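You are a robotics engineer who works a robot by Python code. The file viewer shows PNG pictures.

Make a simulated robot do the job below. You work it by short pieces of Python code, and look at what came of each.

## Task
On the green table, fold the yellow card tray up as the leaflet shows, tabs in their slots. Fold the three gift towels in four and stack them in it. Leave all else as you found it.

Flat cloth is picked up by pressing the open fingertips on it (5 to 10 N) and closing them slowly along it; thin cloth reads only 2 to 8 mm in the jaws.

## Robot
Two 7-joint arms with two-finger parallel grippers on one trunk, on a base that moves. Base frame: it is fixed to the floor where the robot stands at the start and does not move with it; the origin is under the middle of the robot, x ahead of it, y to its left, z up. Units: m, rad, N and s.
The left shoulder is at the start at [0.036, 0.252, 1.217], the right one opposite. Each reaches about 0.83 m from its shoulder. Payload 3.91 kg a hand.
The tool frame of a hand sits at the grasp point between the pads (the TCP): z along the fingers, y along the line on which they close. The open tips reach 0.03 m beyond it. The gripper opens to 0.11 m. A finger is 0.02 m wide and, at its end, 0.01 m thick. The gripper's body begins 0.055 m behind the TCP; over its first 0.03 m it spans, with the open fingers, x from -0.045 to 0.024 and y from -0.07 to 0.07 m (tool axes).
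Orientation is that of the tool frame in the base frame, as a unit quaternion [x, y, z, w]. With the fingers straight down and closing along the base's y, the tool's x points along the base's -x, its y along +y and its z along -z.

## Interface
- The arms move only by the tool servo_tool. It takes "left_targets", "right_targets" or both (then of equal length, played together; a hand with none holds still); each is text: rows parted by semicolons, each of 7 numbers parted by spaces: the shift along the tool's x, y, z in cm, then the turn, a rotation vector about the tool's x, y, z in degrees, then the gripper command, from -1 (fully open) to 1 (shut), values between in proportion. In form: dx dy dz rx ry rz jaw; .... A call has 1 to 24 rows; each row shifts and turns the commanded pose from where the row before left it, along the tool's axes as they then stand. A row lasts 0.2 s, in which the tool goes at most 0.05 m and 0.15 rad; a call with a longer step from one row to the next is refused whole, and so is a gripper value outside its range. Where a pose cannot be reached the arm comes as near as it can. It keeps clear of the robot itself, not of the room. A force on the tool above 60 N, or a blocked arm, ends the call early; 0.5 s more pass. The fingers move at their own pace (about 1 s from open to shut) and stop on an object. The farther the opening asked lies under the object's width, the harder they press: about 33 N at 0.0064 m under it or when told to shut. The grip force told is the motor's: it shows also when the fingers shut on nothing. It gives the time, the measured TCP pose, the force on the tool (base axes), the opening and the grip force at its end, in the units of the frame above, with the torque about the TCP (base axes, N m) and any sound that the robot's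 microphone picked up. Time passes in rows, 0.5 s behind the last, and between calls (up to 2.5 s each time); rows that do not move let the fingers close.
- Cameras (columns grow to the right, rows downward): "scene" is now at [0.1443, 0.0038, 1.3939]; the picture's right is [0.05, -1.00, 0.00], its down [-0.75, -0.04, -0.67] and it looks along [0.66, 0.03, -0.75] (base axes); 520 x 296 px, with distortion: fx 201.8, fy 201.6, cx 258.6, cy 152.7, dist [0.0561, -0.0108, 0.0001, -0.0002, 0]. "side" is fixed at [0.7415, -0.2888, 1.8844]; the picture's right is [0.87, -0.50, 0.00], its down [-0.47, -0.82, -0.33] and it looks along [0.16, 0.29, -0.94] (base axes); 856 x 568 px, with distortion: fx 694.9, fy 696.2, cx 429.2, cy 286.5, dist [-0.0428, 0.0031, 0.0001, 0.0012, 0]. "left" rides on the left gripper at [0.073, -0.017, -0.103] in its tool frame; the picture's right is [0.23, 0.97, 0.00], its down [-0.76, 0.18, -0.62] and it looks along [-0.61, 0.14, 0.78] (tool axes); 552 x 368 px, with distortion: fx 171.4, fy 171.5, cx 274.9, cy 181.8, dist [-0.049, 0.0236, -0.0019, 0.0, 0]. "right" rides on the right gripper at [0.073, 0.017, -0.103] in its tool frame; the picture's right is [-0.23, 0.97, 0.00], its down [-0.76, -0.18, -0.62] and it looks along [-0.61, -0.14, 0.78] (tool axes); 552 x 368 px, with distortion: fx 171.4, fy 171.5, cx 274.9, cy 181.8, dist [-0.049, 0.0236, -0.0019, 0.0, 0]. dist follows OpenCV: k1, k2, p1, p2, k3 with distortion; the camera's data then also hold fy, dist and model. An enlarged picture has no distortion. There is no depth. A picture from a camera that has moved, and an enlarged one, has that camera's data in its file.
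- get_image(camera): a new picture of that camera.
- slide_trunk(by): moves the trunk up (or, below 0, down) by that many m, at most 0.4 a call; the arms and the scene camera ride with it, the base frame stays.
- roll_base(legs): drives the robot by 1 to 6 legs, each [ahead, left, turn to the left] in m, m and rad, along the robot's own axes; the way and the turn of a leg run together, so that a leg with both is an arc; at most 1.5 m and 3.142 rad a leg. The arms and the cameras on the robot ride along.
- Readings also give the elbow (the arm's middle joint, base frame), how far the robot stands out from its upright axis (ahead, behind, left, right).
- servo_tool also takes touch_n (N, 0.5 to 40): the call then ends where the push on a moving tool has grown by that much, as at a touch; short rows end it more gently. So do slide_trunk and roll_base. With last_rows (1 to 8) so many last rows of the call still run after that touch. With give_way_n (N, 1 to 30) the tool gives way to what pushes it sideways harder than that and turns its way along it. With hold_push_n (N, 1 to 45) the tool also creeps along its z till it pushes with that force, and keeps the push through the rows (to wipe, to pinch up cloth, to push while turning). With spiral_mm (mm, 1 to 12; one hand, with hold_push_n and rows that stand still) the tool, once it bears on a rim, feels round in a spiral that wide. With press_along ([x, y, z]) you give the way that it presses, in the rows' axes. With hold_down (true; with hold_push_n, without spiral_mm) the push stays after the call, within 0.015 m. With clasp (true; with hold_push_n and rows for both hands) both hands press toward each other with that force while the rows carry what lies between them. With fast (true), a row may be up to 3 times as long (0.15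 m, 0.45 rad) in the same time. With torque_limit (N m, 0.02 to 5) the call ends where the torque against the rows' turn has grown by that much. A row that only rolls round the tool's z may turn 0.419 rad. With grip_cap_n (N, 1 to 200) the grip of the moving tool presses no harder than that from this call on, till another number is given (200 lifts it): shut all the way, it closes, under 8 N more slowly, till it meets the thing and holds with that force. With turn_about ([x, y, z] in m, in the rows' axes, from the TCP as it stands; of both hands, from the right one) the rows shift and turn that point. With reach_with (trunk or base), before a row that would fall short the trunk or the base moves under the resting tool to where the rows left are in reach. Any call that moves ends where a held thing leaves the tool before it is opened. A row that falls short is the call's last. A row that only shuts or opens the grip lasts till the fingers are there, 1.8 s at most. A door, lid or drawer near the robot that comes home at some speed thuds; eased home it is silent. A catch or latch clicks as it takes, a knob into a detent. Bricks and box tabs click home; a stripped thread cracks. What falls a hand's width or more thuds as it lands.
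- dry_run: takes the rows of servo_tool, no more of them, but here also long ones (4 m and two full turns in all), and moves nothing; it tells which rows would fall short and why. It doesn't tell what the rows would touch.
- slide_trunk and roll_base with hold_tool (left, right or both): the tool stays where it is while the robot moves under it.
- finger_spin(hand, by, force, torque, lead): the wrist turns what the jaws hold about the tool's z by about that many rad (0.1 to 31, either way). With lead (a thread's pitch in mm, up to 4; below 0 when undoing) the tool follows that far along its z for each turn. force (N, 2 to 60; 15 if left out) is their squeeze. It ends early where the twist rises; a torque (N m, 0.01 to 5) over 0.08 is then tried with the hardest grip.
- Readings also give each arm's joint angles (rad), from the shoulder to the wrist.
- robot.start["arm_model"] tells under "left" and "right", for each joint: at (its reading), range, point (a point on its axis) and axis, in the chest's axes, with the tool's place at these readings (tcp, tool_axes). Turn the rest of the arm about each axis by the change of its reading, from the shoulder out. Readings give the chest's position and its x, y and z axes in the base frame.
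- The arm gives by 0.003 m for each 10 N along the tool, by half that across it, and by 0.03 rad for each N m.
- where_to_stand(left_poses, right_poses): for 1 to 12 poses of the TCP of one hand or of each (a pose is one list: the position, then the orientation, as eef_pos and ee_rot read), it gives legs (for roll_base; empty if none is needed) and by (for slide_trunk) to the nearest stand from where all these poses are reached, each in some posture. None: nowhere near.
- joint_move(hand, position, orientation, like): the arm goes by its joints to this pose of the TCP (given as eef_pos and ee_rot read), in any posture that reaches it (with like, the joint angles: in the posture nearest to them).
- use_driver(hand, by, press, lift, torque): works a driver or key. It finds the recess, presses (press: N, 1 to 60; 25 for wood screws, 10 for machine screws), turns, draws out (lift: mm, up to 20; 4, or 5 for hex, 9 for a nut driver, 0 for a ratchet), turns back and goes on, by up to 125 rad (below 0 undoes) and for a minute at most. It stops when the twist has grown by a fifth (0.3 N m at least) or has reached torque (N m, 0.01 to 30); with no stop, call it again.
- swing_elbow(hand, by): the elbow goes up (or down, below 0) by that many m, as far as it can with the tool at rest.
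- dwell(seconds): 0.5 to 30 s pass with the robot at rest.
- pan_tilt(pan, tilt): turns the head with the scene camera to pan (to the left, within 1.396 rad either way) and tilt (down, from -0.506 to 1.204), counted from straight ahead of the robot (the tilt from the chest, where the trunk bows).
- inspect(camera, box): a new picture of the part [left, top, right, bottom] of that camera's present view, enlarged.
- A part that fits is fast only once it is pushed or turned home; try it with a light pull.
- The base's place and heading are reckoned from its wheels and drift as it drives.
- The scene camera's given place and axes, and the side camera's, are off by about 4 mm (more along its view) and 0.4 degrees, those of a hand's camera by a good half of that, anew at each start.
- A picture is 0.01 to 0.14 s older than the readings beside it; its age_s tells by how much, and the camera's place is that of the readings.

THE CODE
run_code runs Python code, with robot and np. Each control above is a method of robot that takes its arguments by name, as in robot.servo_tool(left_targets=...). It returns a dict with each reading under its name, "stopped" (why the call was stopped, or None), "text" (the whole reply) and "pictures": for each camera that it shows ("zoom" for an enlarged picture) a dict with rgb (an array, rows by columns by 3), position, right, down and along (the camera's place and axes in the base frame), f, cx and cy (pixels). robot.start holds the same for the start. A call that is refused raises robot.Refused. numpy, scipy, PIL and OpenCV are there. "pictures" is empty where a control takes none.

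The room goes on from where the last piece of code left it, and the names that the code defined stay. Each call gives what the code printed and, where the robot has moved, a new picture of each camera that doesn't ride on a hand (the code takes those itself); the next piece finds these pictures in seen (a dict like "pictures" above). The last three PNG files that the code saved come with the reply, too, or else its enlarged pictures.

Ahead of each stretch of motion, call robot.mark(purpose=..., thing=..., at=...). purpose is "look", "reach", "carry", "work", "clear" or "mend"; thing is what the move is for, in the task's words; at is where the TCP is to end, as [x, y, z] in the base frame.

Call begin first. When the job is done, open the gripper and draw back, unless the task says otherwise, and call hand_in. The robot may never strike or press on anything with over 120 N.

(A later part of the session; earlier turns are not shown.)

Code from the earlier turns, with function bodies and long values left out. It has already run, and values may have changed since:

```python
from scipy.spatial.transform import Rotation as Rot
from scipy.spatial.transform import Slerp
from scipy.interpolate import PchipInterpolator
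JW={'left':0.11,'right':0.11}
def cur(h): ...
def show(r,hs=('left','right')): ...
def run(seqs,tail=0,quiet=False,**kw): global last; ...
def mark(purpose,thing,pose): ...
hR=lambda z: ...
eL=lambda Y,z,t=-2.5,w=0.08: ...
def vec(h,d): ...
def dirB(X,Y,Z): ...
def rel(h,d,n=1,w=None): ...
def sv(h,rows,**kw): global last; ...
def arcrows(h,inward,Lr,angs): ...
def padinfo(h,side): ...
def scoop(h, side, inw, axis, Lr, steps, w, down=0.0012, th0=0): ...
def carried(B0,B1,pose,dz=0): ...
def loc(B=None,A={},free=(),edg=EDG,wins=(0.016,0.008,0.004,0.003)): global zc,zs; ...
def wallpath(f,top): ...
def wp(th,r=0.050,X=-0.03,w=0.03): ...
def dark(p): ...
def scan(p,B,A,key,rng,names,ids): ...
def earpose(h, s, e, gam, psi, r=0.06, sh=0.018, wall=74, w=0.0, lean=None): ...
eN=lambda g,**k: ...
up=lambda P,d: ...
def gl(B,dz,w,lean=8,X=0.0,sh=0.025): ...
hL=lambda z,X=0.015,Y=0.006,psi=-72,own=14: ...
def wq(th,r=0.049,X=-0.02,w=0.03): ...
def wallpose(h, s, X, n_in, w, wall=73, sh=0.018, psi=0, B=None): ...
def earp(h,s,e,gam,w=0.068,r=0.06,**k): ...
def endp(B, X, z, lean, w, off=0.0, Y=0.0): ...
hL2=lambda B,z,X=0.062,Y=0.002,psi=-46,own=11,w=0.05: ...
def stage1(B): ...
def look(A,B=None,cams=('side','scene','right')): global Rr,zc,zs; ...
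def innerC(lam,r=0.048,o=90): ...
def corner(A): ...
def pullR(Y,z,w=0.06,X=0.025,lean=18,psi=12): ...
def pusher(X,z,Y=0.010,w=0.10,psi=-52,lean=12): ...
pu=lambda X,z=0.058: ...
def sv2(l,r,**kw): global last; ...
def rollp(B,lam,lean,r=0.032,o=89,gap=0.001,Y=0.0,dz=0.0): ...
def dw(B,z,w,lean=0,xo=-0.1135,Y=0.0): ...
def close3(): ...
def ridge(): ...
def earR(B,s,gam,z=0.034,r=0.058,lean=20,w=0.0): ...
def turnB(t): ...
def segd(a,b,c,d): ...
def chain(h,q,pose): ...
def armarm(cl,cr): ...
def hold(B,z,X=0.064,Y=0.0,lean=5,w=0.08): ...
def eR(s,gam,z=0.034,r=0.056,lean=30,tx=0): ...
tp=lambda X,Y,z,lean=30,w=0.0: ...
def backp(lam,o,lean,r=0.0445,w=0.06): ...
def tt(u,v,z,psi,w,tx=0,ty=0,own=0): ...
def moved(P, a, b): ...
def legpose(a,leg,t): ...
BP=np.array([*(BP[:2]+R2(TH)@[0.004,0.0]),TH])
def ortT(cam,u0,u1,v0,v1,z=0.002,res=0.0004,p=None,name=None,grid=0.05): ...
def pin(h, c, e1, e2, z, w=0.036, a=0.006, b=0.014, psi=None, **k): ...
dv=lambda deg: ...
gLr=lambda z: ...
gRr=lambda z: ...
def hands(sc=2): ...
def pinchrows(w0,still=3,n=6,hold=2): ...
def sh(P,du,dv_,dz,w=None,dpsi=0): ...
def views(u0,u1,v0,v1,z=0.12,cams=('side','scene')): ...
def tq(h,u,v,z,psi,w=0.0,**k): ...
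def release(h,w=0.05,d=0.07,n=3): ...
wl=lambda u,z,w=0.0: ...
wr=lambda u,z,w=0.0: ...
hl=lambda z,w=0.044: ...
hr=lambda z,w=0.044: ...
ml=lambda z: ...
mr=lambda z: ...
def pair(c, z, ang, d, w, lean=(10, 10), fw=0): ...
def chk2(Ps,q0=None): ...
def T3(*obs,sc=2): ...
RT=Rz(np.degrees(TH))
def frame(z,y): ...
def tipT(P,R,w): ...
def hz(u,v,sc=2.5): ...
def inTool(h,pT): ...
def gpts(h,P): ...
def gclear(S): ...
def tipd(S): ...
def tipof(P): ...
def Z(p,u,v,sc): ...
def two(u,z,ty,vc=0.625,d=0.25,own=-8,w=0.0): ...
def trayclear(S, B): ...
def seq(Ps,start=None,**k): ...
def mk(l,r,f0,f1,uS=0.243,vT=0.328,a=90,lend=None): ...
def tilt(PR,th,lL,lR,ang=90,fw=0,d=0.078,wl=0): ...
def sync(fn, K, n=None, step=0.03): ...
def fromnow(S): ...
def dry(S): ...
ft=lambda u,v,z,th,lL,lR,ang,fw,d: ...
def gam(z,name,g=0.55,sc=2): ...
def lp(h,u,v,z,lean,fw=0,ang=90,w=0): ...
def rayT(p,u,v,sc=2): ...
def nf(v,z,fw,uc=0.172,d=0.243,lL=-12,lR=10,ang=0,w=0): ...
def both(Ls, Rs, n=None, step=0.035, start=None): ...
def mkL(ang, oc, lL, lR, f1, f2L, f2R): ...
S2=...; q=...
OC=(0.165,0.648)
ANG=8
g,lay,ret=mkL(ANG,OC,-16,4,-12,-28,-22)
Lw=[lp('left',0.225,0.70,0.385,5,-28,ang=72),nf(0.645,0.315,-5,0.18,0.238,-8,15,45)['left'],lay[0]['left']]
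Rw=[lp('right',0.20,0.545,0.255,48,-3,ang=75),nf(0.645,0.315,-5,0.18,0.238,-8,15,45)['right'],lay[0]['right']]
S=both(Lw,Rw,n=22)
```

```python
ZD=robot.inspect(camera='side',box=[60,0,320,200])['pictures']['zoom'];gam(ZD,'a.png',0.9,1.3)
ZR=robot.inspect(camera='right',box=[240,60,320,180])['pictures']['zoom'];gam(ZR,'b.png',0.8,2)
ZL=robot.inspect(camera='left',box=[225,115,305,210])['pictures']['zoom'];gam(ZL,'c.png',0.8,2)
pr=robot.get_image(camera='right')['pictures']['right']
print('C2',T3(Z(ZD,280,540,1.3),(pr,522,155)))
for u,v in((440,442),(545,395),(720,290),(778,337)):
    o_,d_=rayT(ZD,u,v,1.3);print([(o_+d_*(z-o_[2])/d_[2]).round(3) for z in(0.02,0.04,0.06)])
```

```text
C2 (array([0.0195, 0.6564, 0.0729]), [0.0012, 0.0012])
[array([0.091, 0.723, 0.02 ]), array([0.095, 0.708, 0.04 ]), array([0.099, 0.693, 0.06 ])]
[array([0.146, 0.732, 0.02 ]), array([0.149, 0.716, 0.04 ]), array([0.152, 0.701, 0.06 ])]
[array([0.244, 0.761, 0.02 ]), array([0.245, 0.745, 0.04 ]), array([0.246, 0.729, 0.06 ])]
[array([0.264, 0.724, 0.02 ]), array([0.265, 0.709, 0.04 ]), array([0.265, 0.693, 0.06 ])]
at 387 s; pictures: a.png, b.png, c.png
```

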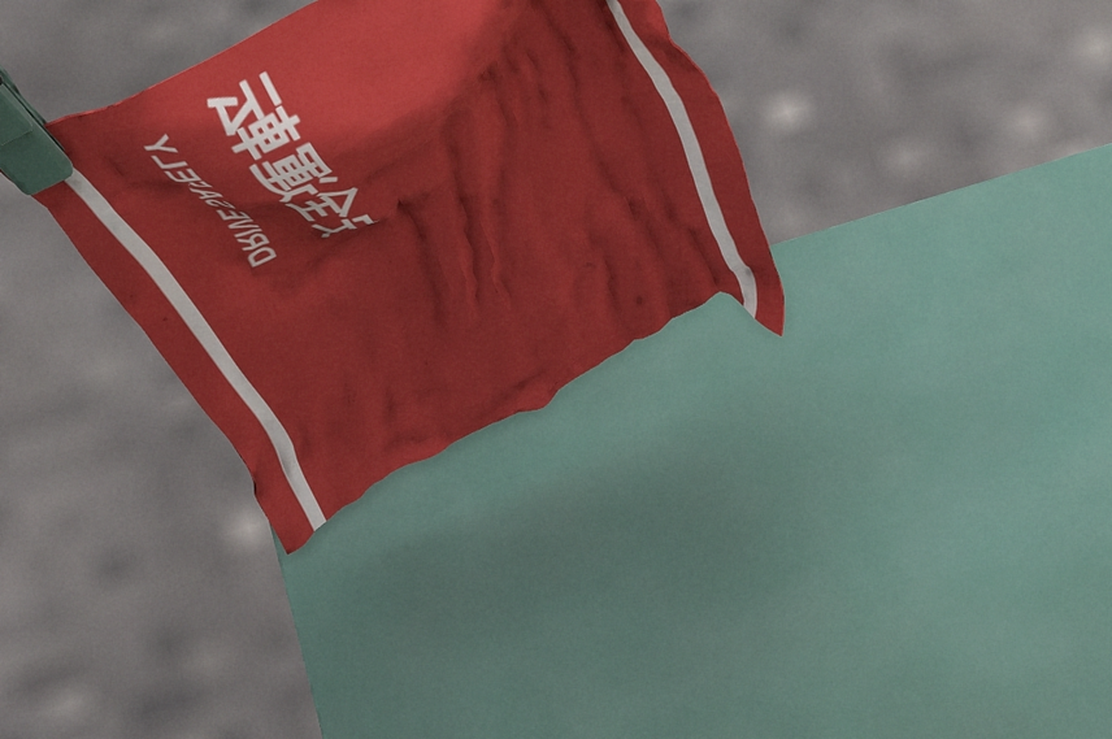

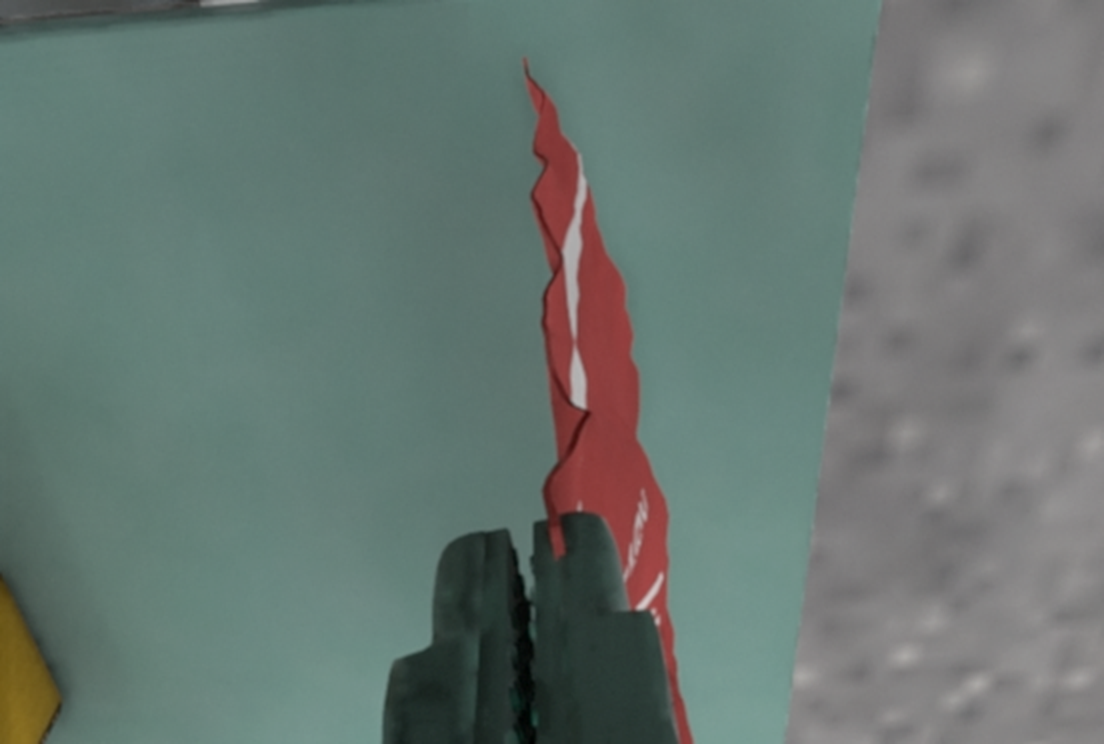

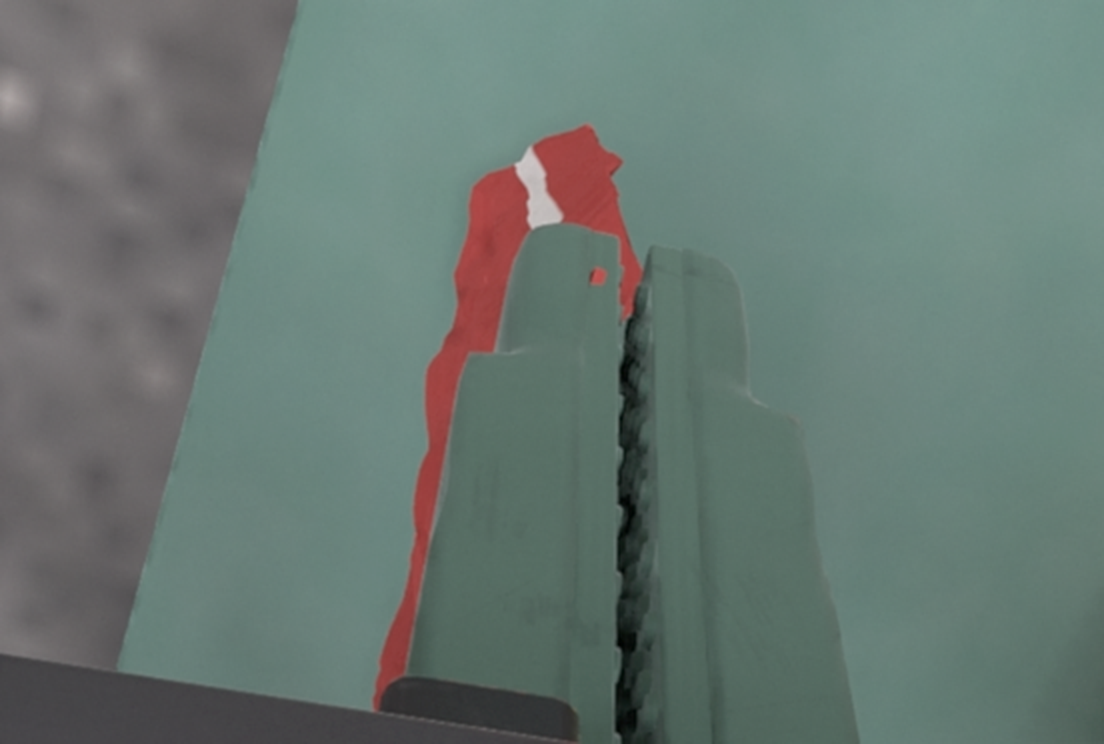

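```python
print('C2',T3(Z(ZD,288,553,1.3),(ZR,525,58)))
ZS=robot.inspect(camera='scene',box=[205,150,260,255])['pictures']['zoom'];gam(ZS,'a.png',0.8,2.5)
print(tipof(cur('left')),tipof(cur('right')))
```

```text
C2 (array([0.0126, 0.681 , 0.0311]), [0.0022, 0.0022])
[0.2774 0.7199 0.302 ] [0.0361 0.6849 0.294 ]
at 387 s; pictures: a.png
```

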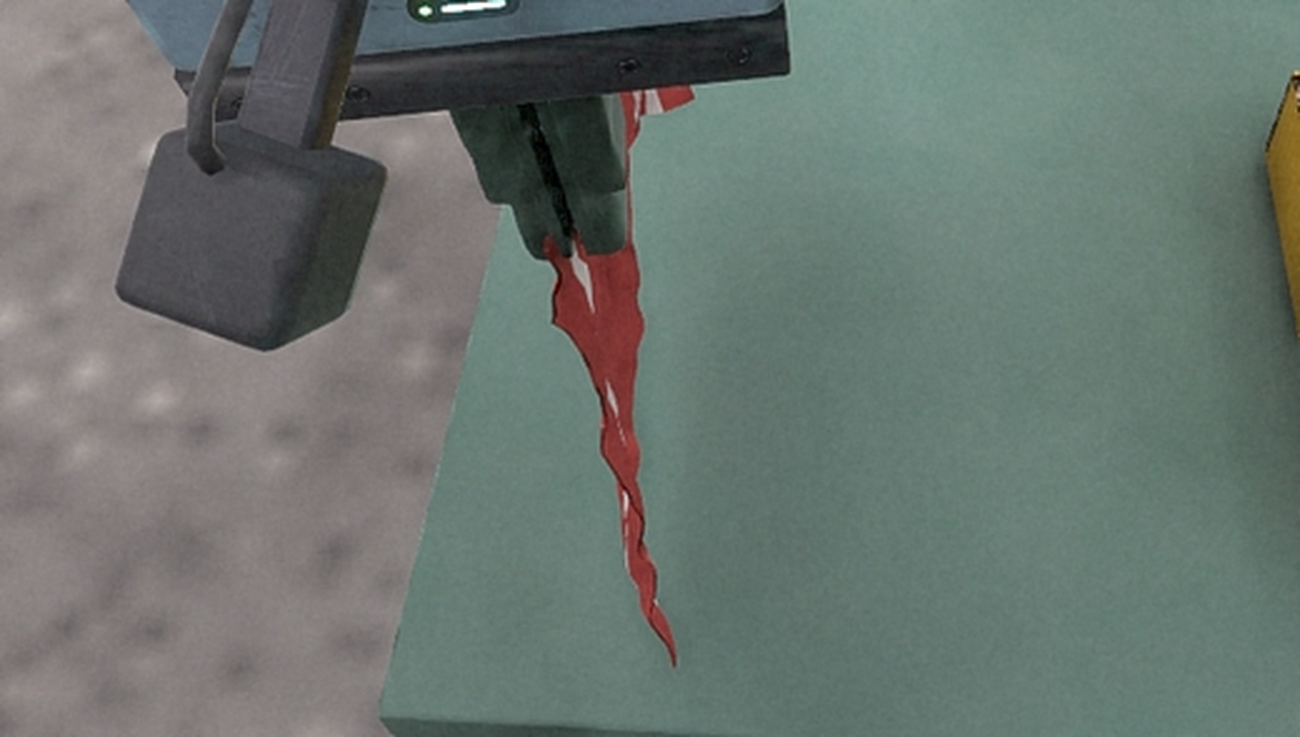

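```python
OC=np.array((0.177,0.650));e8=dv(ANG-90)
g=lambda s,z,fw,w=0: pair(OC+s*e8,z,ANG,0.245,w,(-16,4),fw)
lay=[g(-0.05,0.275,-3),g(-0.022,0.256,-5),g(0.028,0.238,-7),g(0.09,0.188,-10),g(0.162,0.108,-13)]
S=both([p['left'] for p in lay],[p['right'] for p in lay],n=17);gclear(S);trayclear(S,BP);print(tipd(S).max())
if dry(S):
    mark('work','red gift towel',lay[-1]['right']);run(S)
    ortT('side',0.0,0.37,0.44,0.81,name='a.png');ortT('scene',0.0,0.37,0.44,0.81,name='b.png')
```

```text
hand-hand min 0.084 at 0; lowest body 0.164
tray clearance 0.060 ('right', 17, array([-0.103,  0.136,  0.108]))
0.245
every row is in reach
left pos [0.8438, 0.3095, 0.9402] tipB [148.3 182.6 112.1] F [-0.4, 0.3, -0.3] Fb [-0.4  0.2] T [-0.01, -0.05, 0.02] open 0.0019 32.7 q [ 1.63 -0.18 -1.46  0.74 -1.98  1.17  1.12] pillar 0.818
right pos [0.6064, 0.315, 0.9356] tipB [-93.1 148.8 106.4] F [0.1, 0.0, -0.4] Fb [0.1 0. ] T [0.03, 0.01, 0.03] open 0.0018 33.4 q [ 2.14  0.35 -2.2   2.07  1.47 -1.21  1.53] pillar 0.312
  >> left joints allow a turn about the tool's z of: [4.014, -1.92]
  >> right joints allow a turn about the tool's z of: [1.396, -4.538]
at 391 s; pictures: scene, side, a.png, b.png
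```

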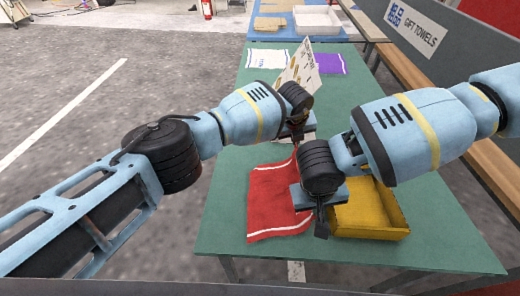

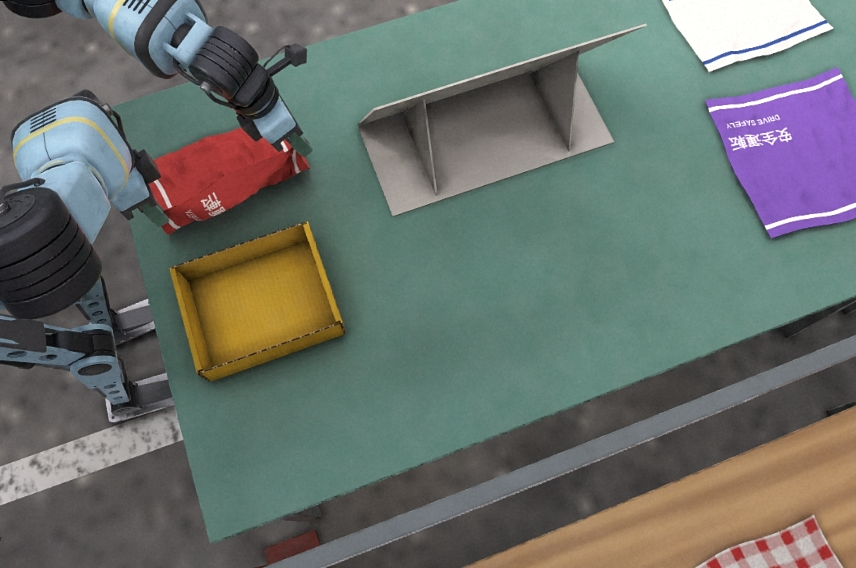

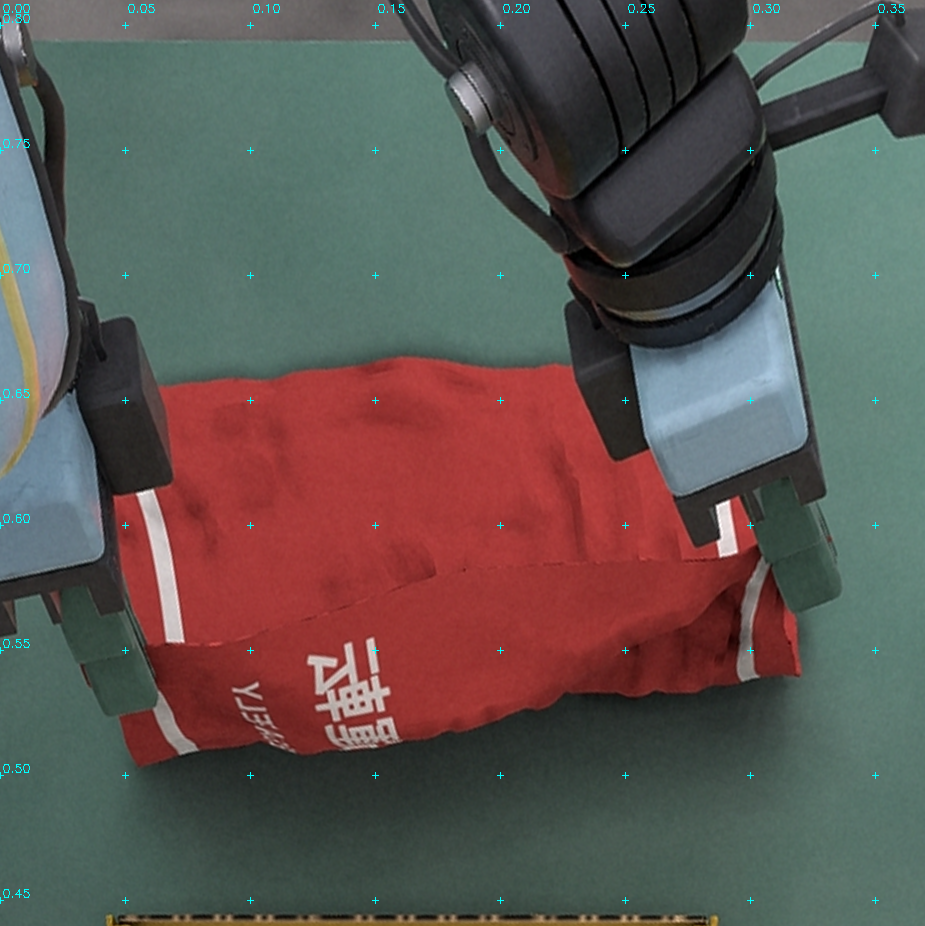

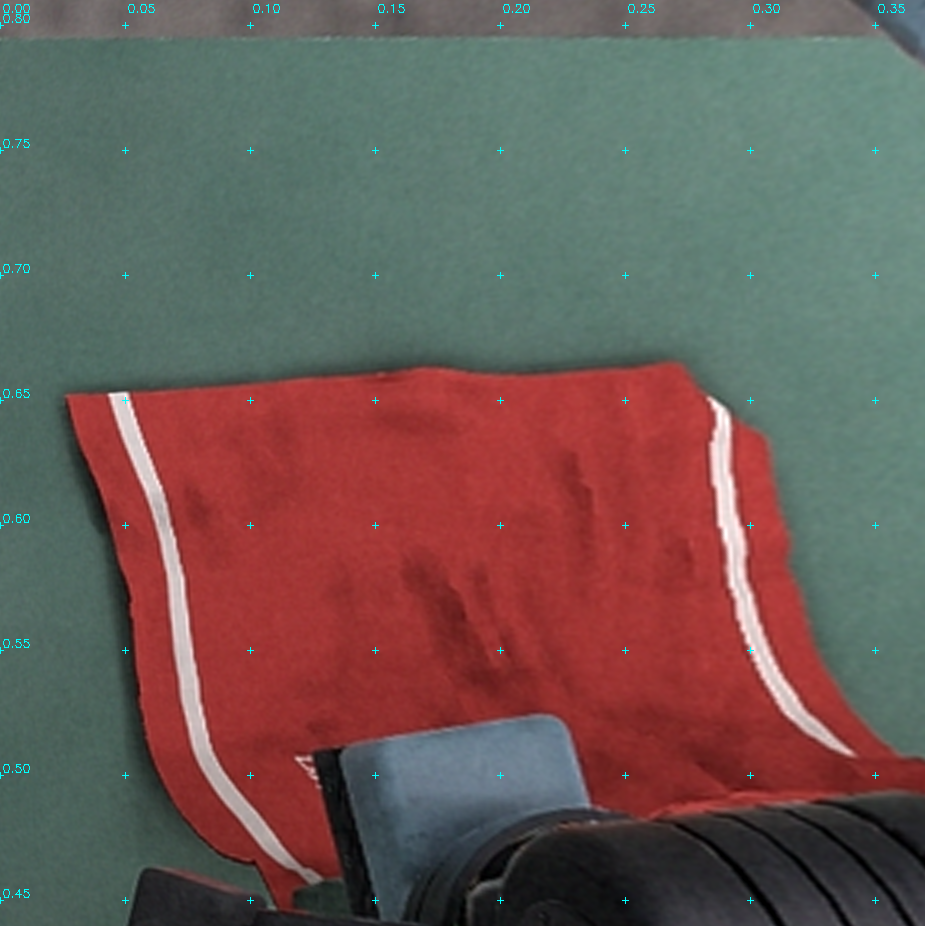

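```python
def gg(u,v,z,ang,fL,fR,w=0,lL=-16,lR=4): return {'left':pair((u,v),z,ang,0.245,w,(lL,lR),fL)['left'],'right':pair((u,v),z,ang,0.245,w,(lL,lR),fR)['right']}
ret=[gg(0.19,0.535,0.092,7,-17,-16),gg(0.176,0.592,0.06,5,-25,-21),gg(0.166,0.631,0.02,3.3,-30,-23)]
S=both([p['left'] for p in ret],[p['right'] for p in ret],n=10);gclear(S);print(tipd(S).max())
if dry(S):
    mark('work','red gift towel',ret[-1]['right']);run(S)
    ortT('side',0.0,0.37,0.44,0.81,z=0.008,name='a.png');ortT('scene',0.0,0.37,0.44,0.81,z=0.008,name='b.png')
```

```text
hand-hand min 0.084 at 0; lowest body 0.049
0.245
every row is in reach
left pos [0.8346, 0.4545, 0.8494] tipB [115.8 315.6  24.4] F [0.1, 0.1, -0.2] Fb [0.1 0.1] T [0.01, -0.01, 0.01] open 0.0019 33.1 q [ 1.37  0.39 -1.42  1.29 -1.92  0.82  0.99] pillar 1.006
right pos [0.5957, 0.4765, 0.8449] tipB [-129.7  301.2   17.4] F [0.0, -0.4, -0.2] Fb [ 0.1 -0.4] T [0.06, -0.02, 0.03] open 0.0018 33.2 q [ 1.78 -0.19 -2.1   1.55  1.47 -1.46  1.72] pillar 0.494
  >> left joints allow a turn about the tool's z of: [4.014, -2.618]
  >> right joints allow a turn about the tool's z of: [1.222, -4.712]
at 393 s; pictures: scene, side, a.png, b.png
```

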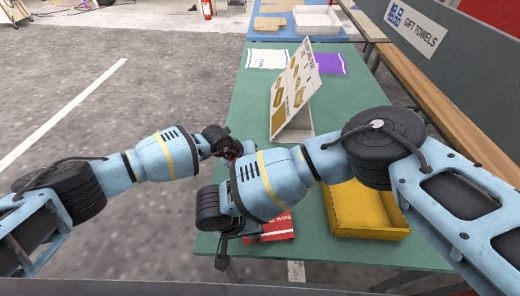

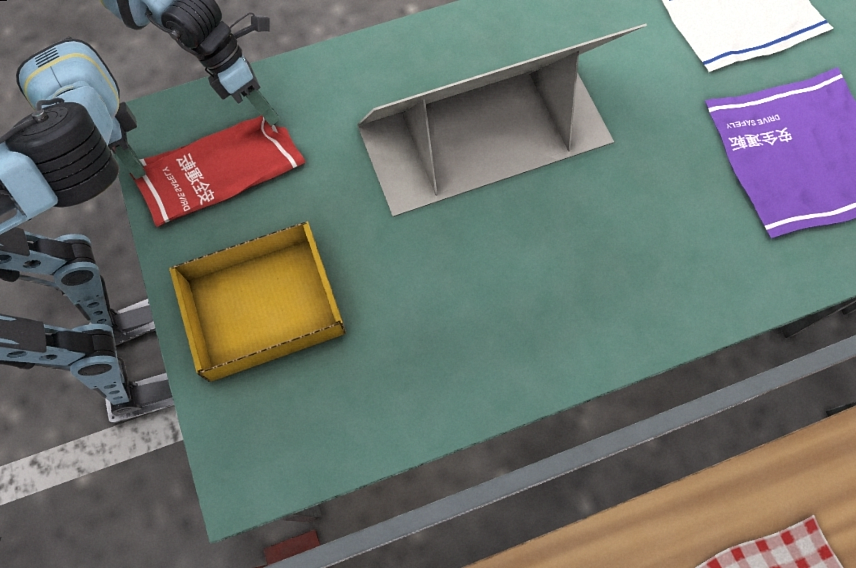

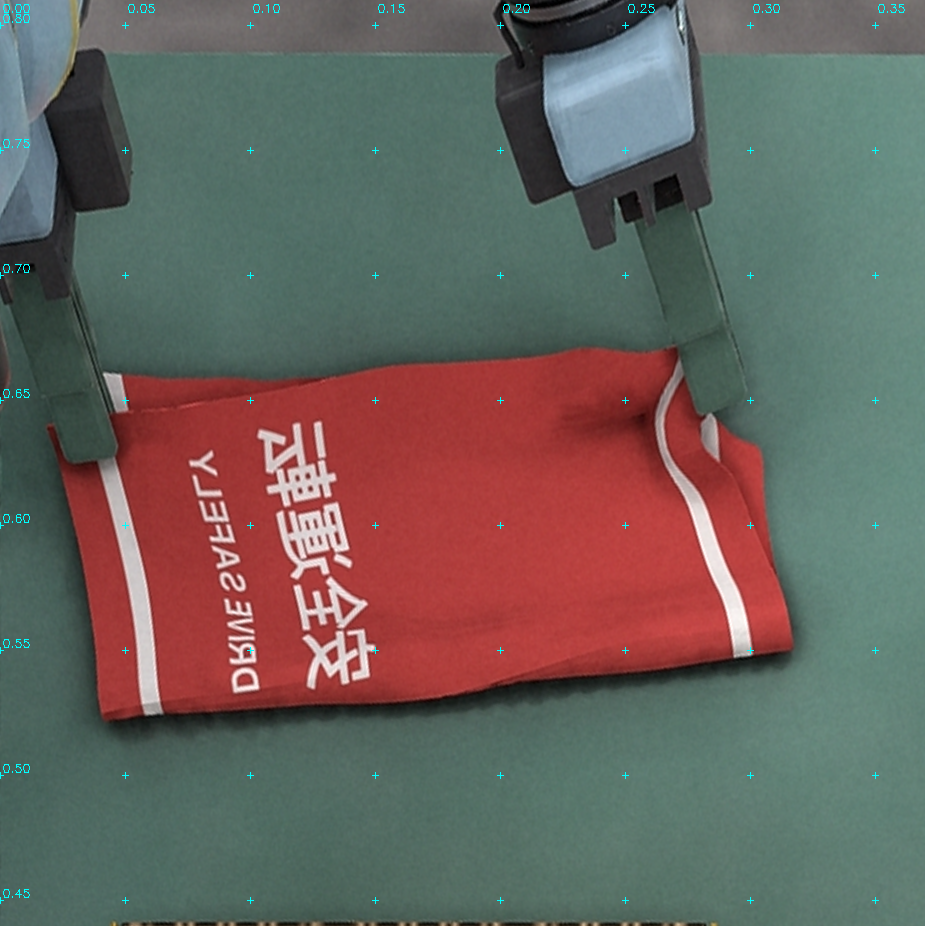

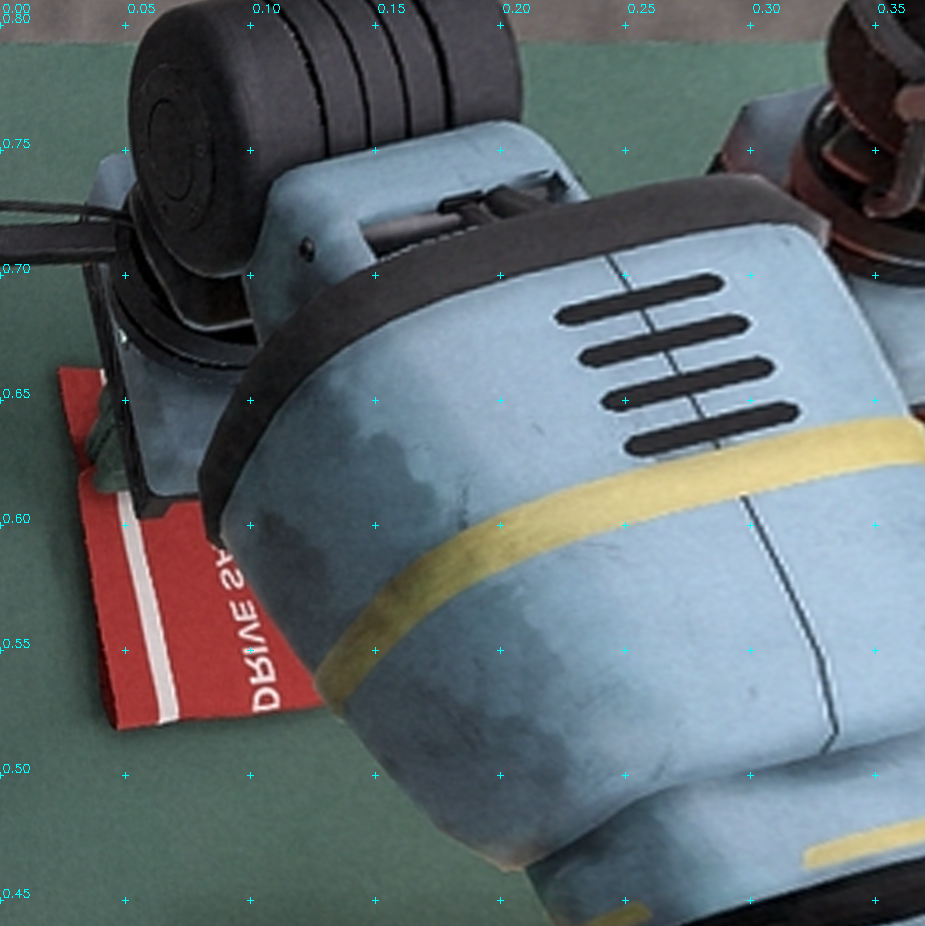

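```python
P0=ret[-1];mv=lambda P,du,dv_,dz,w: (P[0]+RT@np.array([du,dv_,dz]),P[1],w)
a0={'left':mv(P0['left'],0.003,0,0,0),'right':mv(P0['right'],-0.001,0.009,0,0)}
a={h:mv(a0[h],0,0,0,0.022) for h in a0};b={h:mv(a0[h],0,0.022,0.002,0.022) for h in a0};c={h:mv(a0[h],0,0.045,0.02,0.03) for h in a0}
eL_=tq('left',0.225,0.715,0.10,228,0.06,tx=-12);eR_=tq('right',0.075,0.56,0.105,42,0.06,tx=3,own=4)
mL=tq('left',0.26,0.705,0.075,203,0.045,tx=-22,ty=-8);mR=tq('right',0.052,0.635,0.085,18,0.045,tx=-12,own=4)
S=both([b['left'],c['left'],mL,eL_],[b['right'],c['right'],mR,eR_],start=a,n=11)
S={h:[cur(h),a0[h]]+S[h] for h in S};gclear(S);_=chk2([{h:S[h][i] for h in S} for i in(3,6,9,13)])
if dry(S):
    mark('clear','red gift towel',S['right'][-1]);run(S)
    ortT('side',0.0,0.37,0.44,0.81,z=0.008,name='a.png');ortT('left',0.0,0.37,0.44,0.81,z=0.008,name='b.png')
```

```text
hand-hand min 0.091 at 3; lowest body 0.049
err 0.0000 0.0000 ext 0.542 0.528 armarm 0.156 pillar 0.525 [ 1.38  0.46 -1.41  1.32 -1.87  0.83  0.94] [ 1.75 -0.3  -2.07  1.4   1.51 -1.5   1.67]
err 0.0001 0.0001 ext 0.527 0.491 armarm 0.189 pillar 0.488 [ 1.44  0.53 -1.38  1.41 -1.8   1.02  1.12] [ 1.86 -0.17 -1.98  1.59  1.52 -1.44  1.56]
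err 0.0002 0.0000 ext 0.518 0.439 armarm 0.221 pillar 0.413 [ 1.49  0.53 -1.39  1.45 -1.76  1.19  1.4 ] [ 1.92  0.06 -1.96  1.83  1.47 -1.32  1.36]
err 0.0000 0.0000 ext 0.515 0.393 armarm 0.242 pillar 0.302 [ 1.55  0.5  -1.4   1.47 -1.72  1.39  1.77] [ 1.94  0.4  -1.96  2.02  1.41 -1.12  0.92]
every row is in reach
left pos [0.7916, 0.5318, 0.931] tipB [ 51.8 392.7 101.6] F [0.3, 0.0, 0.0] Fb [0.3 0. ] T [0.0, 0.03, 0.0] open 0.0604 0.1 q [ 1.56  0.5  -1.4   1.48 -1.72  1.39  1.77] pillar 1.041
right pos [0.6161, 0.3939, 0.9319] tipB [-97.7 237.6 102.1] F [0.2, -0.2, 0.0] Fb [ 0.2 -0.2] T [0.03, 0.03, 0.02] open 0.0599 0.0 q [ 1.87  0.42 -1.88  2.02  1.38 -1.2   0.9 ] pillar 0.294
  >> left joints allow a turn about the tool's z of: [4.712, -1.222]
  >> right joints allow a turn about the tool's z of: [2.094, -3.84]
at 397 s; pictures: scene, side, a.png, b.png
```

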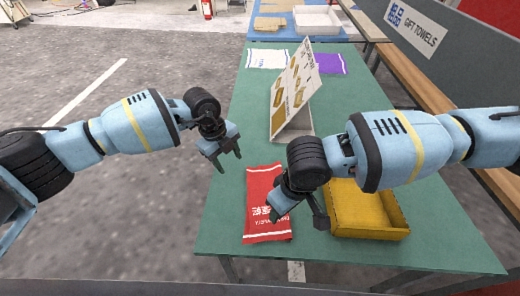

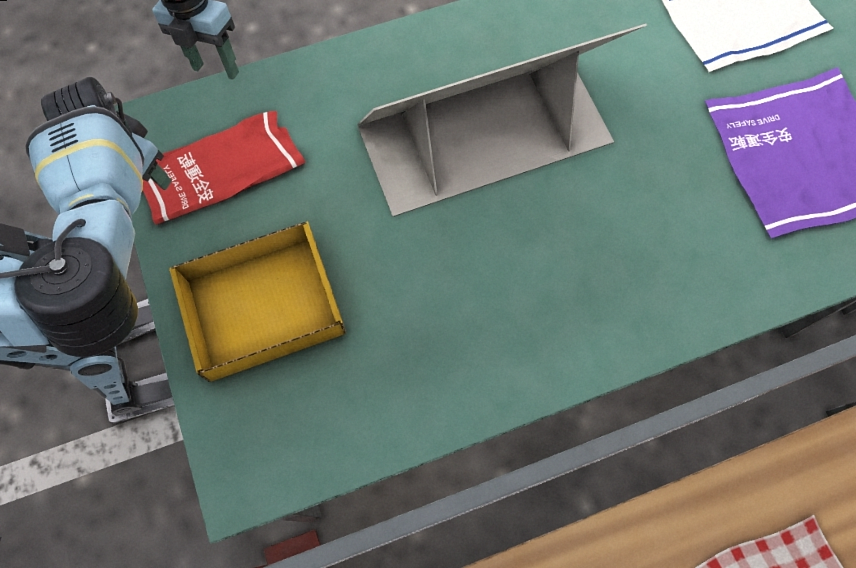

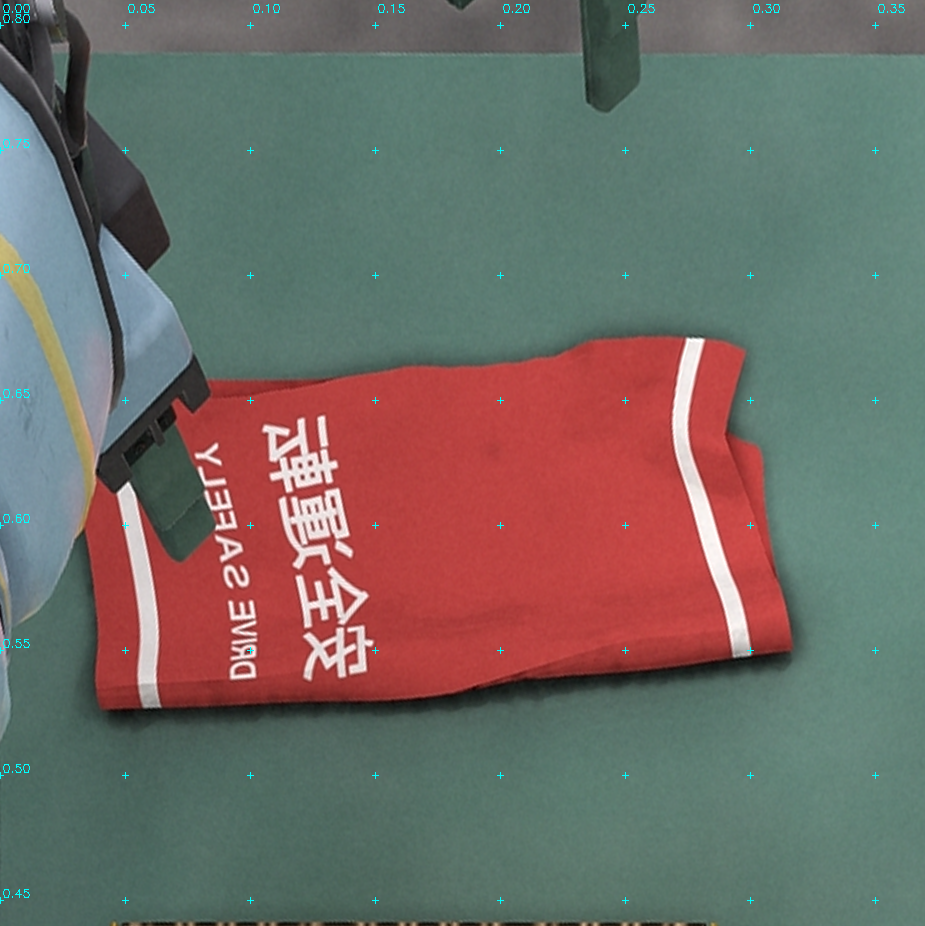

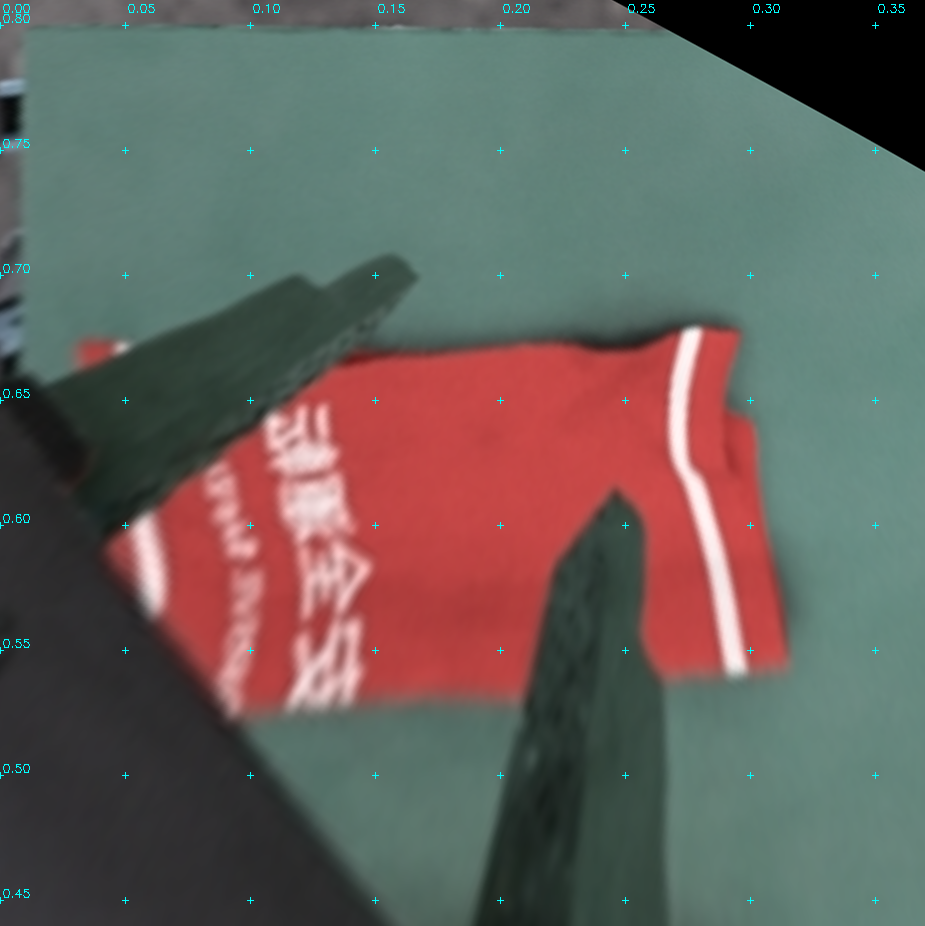

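```python
cS=(0.170,0.596);AS=96;LE=(14,11);dS=0.088;W0=0.076
G=pair(cS,0.012,AS,dS,W0,LE);G1=pair(cS,0.042,AS,dS+0.014,W0,LE)
M={'left':tq('left',0.19,0.68,0.08,256,0.07,own=10),'right':tq('right',0.135,0.535,0.08,74,0.07,own=9)}
S=both([p['left'] for p in(M,G1,G)],[p['right'] for p in(M,G1,G)],n=10);gclear(S);trayclear(S,BP)
SG={'left':lp('left',0.165,0.643,0.022,55,0,AS),'right':pair(cS,0.04,AS,0.082,0,LE)['right']}
q=chk2([{h:S[h][i] for h in S} for i in(3,6,8,10)]+[SG])
if dry(S):
    mark('reach','red gift towel',G['right']);run(S);hands()
```

```text
hand-hand min 0.037 at 10; lowest body 0.090
tray clearance 0.045 ('right', 10, array([-0.025,  0.11 ,  0.109]))
err 0.0000 0.0001 ext 0.507 0.413 armarm 0.216 pillar 0.275 [ 1.54  0.47 -1.41  1.51 -1.74  1.41  2.12] [ 1.86  0.49 -1.91  1.93  1.41 -1.12  0.45]
err 0.0000 0.0001 ext 0.500 0.448 armarm 0.180 pillar 0.279 [ 1.5   0.44 -1.42  1.55 -1.78  1.41  2.46] [ 1.83  0.47 -1.92  1.79  1.46 -1.06 -0.01]
err 0.0000 0.0001 ext 0.485 0.484 armarm 0.154 pillar 0.294 [ 1.45  0.44 -1.43  1.62 -1.86  1.34  2.71] [ 1.79  0.43 -1.91  1.62  1.55 -1.04 -0.36]
err 0.0000 0.0000 ext 0.497 0.511 armarm 0.131 pillar 0.314 [ 1.37  0.4  -1.46  1.56 -1.95  1.25  2.81] [ 1.7   0.36 -1.92  1.49  1.55 -0.99 -0.54]
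err 0.0000 0.0000 ext 0.497 0.502 armarm 0.198 pillar 0.311 [ 1.09  0.65 -1.27  1.56 -1.36  0.68  2.08] [ 1.75  0.38 -1.9   1.54  1.57 -1.02 -0.52]
every row is in reach
left pos [0.7191, 0.4667, 0.8453] tipB [ -8.5 315.7  16.2] F [0.0, 0.3, 0.2] Fb [-0.   0.3] T [-0.04, 0.0, 0.0] open 0.0744 0.0 q [ 1.37  0.4  -1.46  1.56 -1.94  1.25  2.81] pillar 1.008
right pos [0.714, 0.3661, 0.8406] tipB [  1.2 228.4  11.1] F [0.0, 0.0, 0.3] Fb [0. 0.] T [-0.01, 0.0, 0.01] open 0.0739 0.0 q [ 1.7   0.36 -1.92  1.49  1.55 -0.99 -0.54] pillar 0.314
  >> left joints allow a turn about the tool's z of: [5.76, -0.175]
  >> right joints allow a turn about the tool's z of: [3.491, -2.443]
at 399 s; pictures: scene, side, l.png, r.png
```

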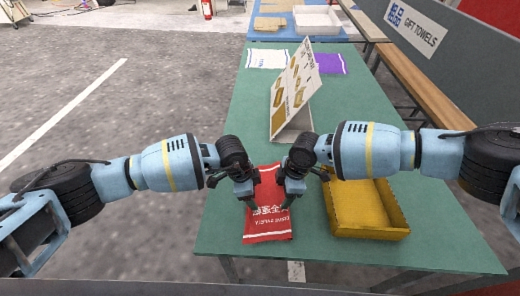

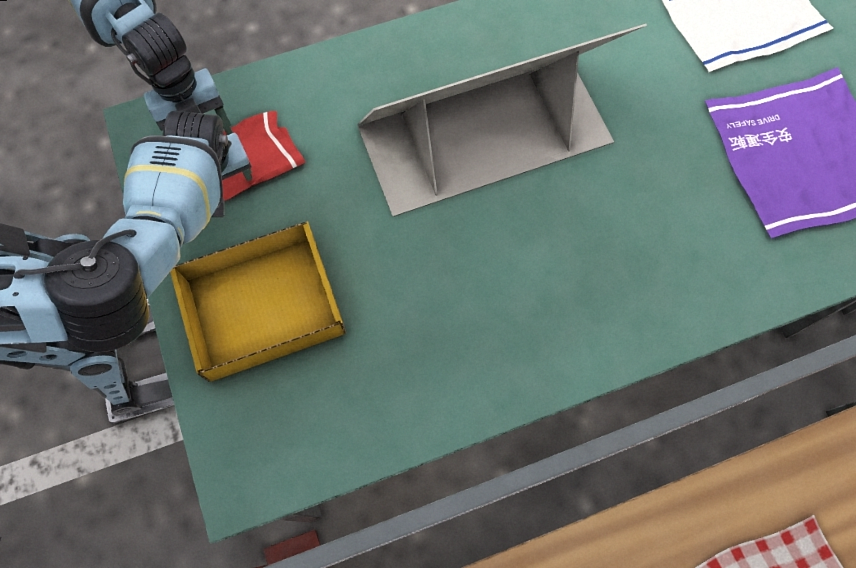

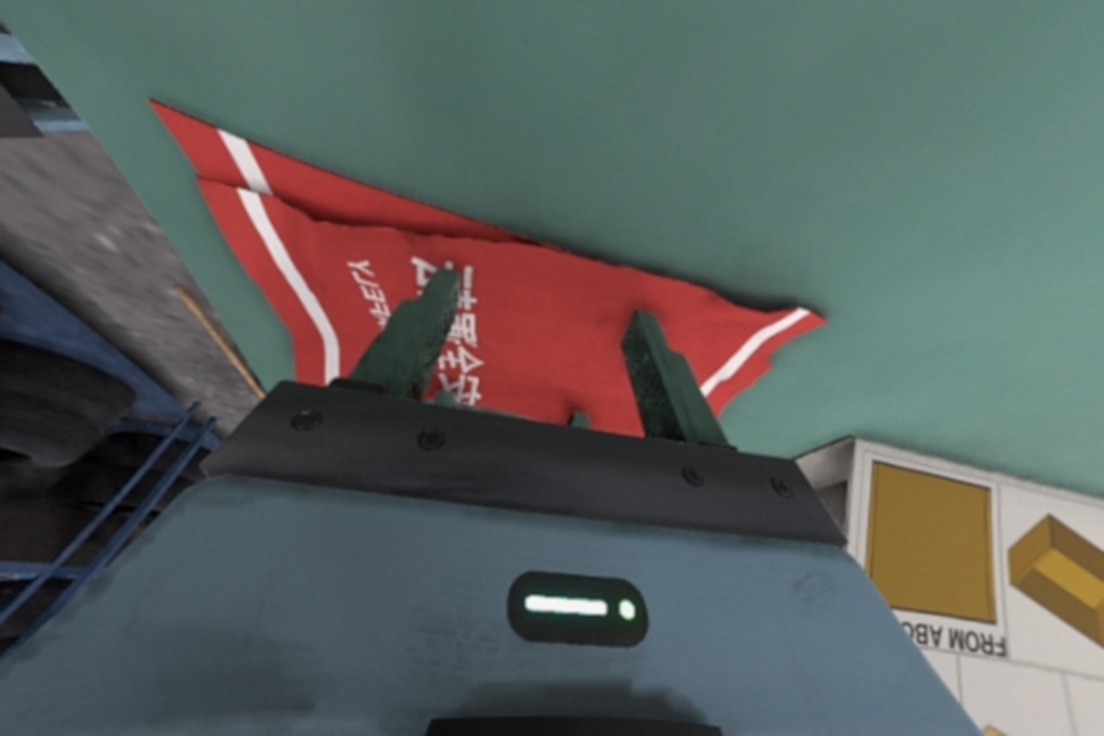

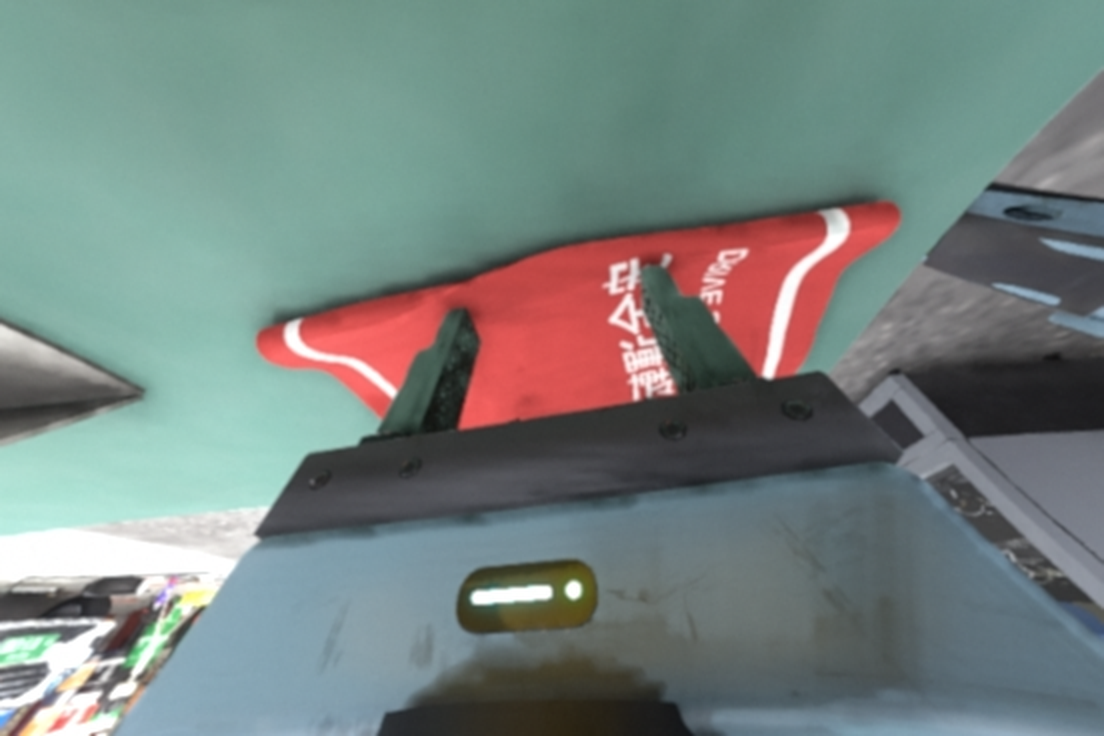

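```python
mark('work','red gift towel',G['right'])
rows=pinchrows(W0,6,10,3);sv2(rows,rows,hold_push_n=7);JW['left']=JW['right']=0
ZL=robot.inspect(camera='left',box=[215,100,335,200])['pictures']['zoom'];gam(ZL,'a.png',0.6,2)
hands()
```

```text
left pos [0.7194, 0.4619, 0.8354] tipB [ -7.4 310.8   6.4] F [-1.0, 0.4, 9.7] Fb [-1.1  0.2] T [-0.02, 0.07, 0.01] open 0.0048 32.9 q [ 1.36  0.38 -1.46  1.53 -1.96  1.23  2.8 ] pillar 1.002
right pos [0.7152, 0.3693, 0.8299] tipB [  2.  231.9   0.4] F [0.4, 1.0, 5.7] Fb [0.2 1.1] T [0.0, 0.01, 0.04] open 0.0041 32.9 q [ 1.68  0.35 -1.92  1.46  1.53 -0.98 -0.54] pillar 0.319
  >> left_mean force: [0.0, 0.12, 6.14]
  >> right_mean force: [0.09, 0.14, 6.06]
  >> left joints allow a turn about the tool's z of: [5.76, -0.175]
  >> right joints allow a turn about the tool's z of: [3.491, -2.443]
at 406 s; pictures: scene, side, a.png, l.png, r.png
```

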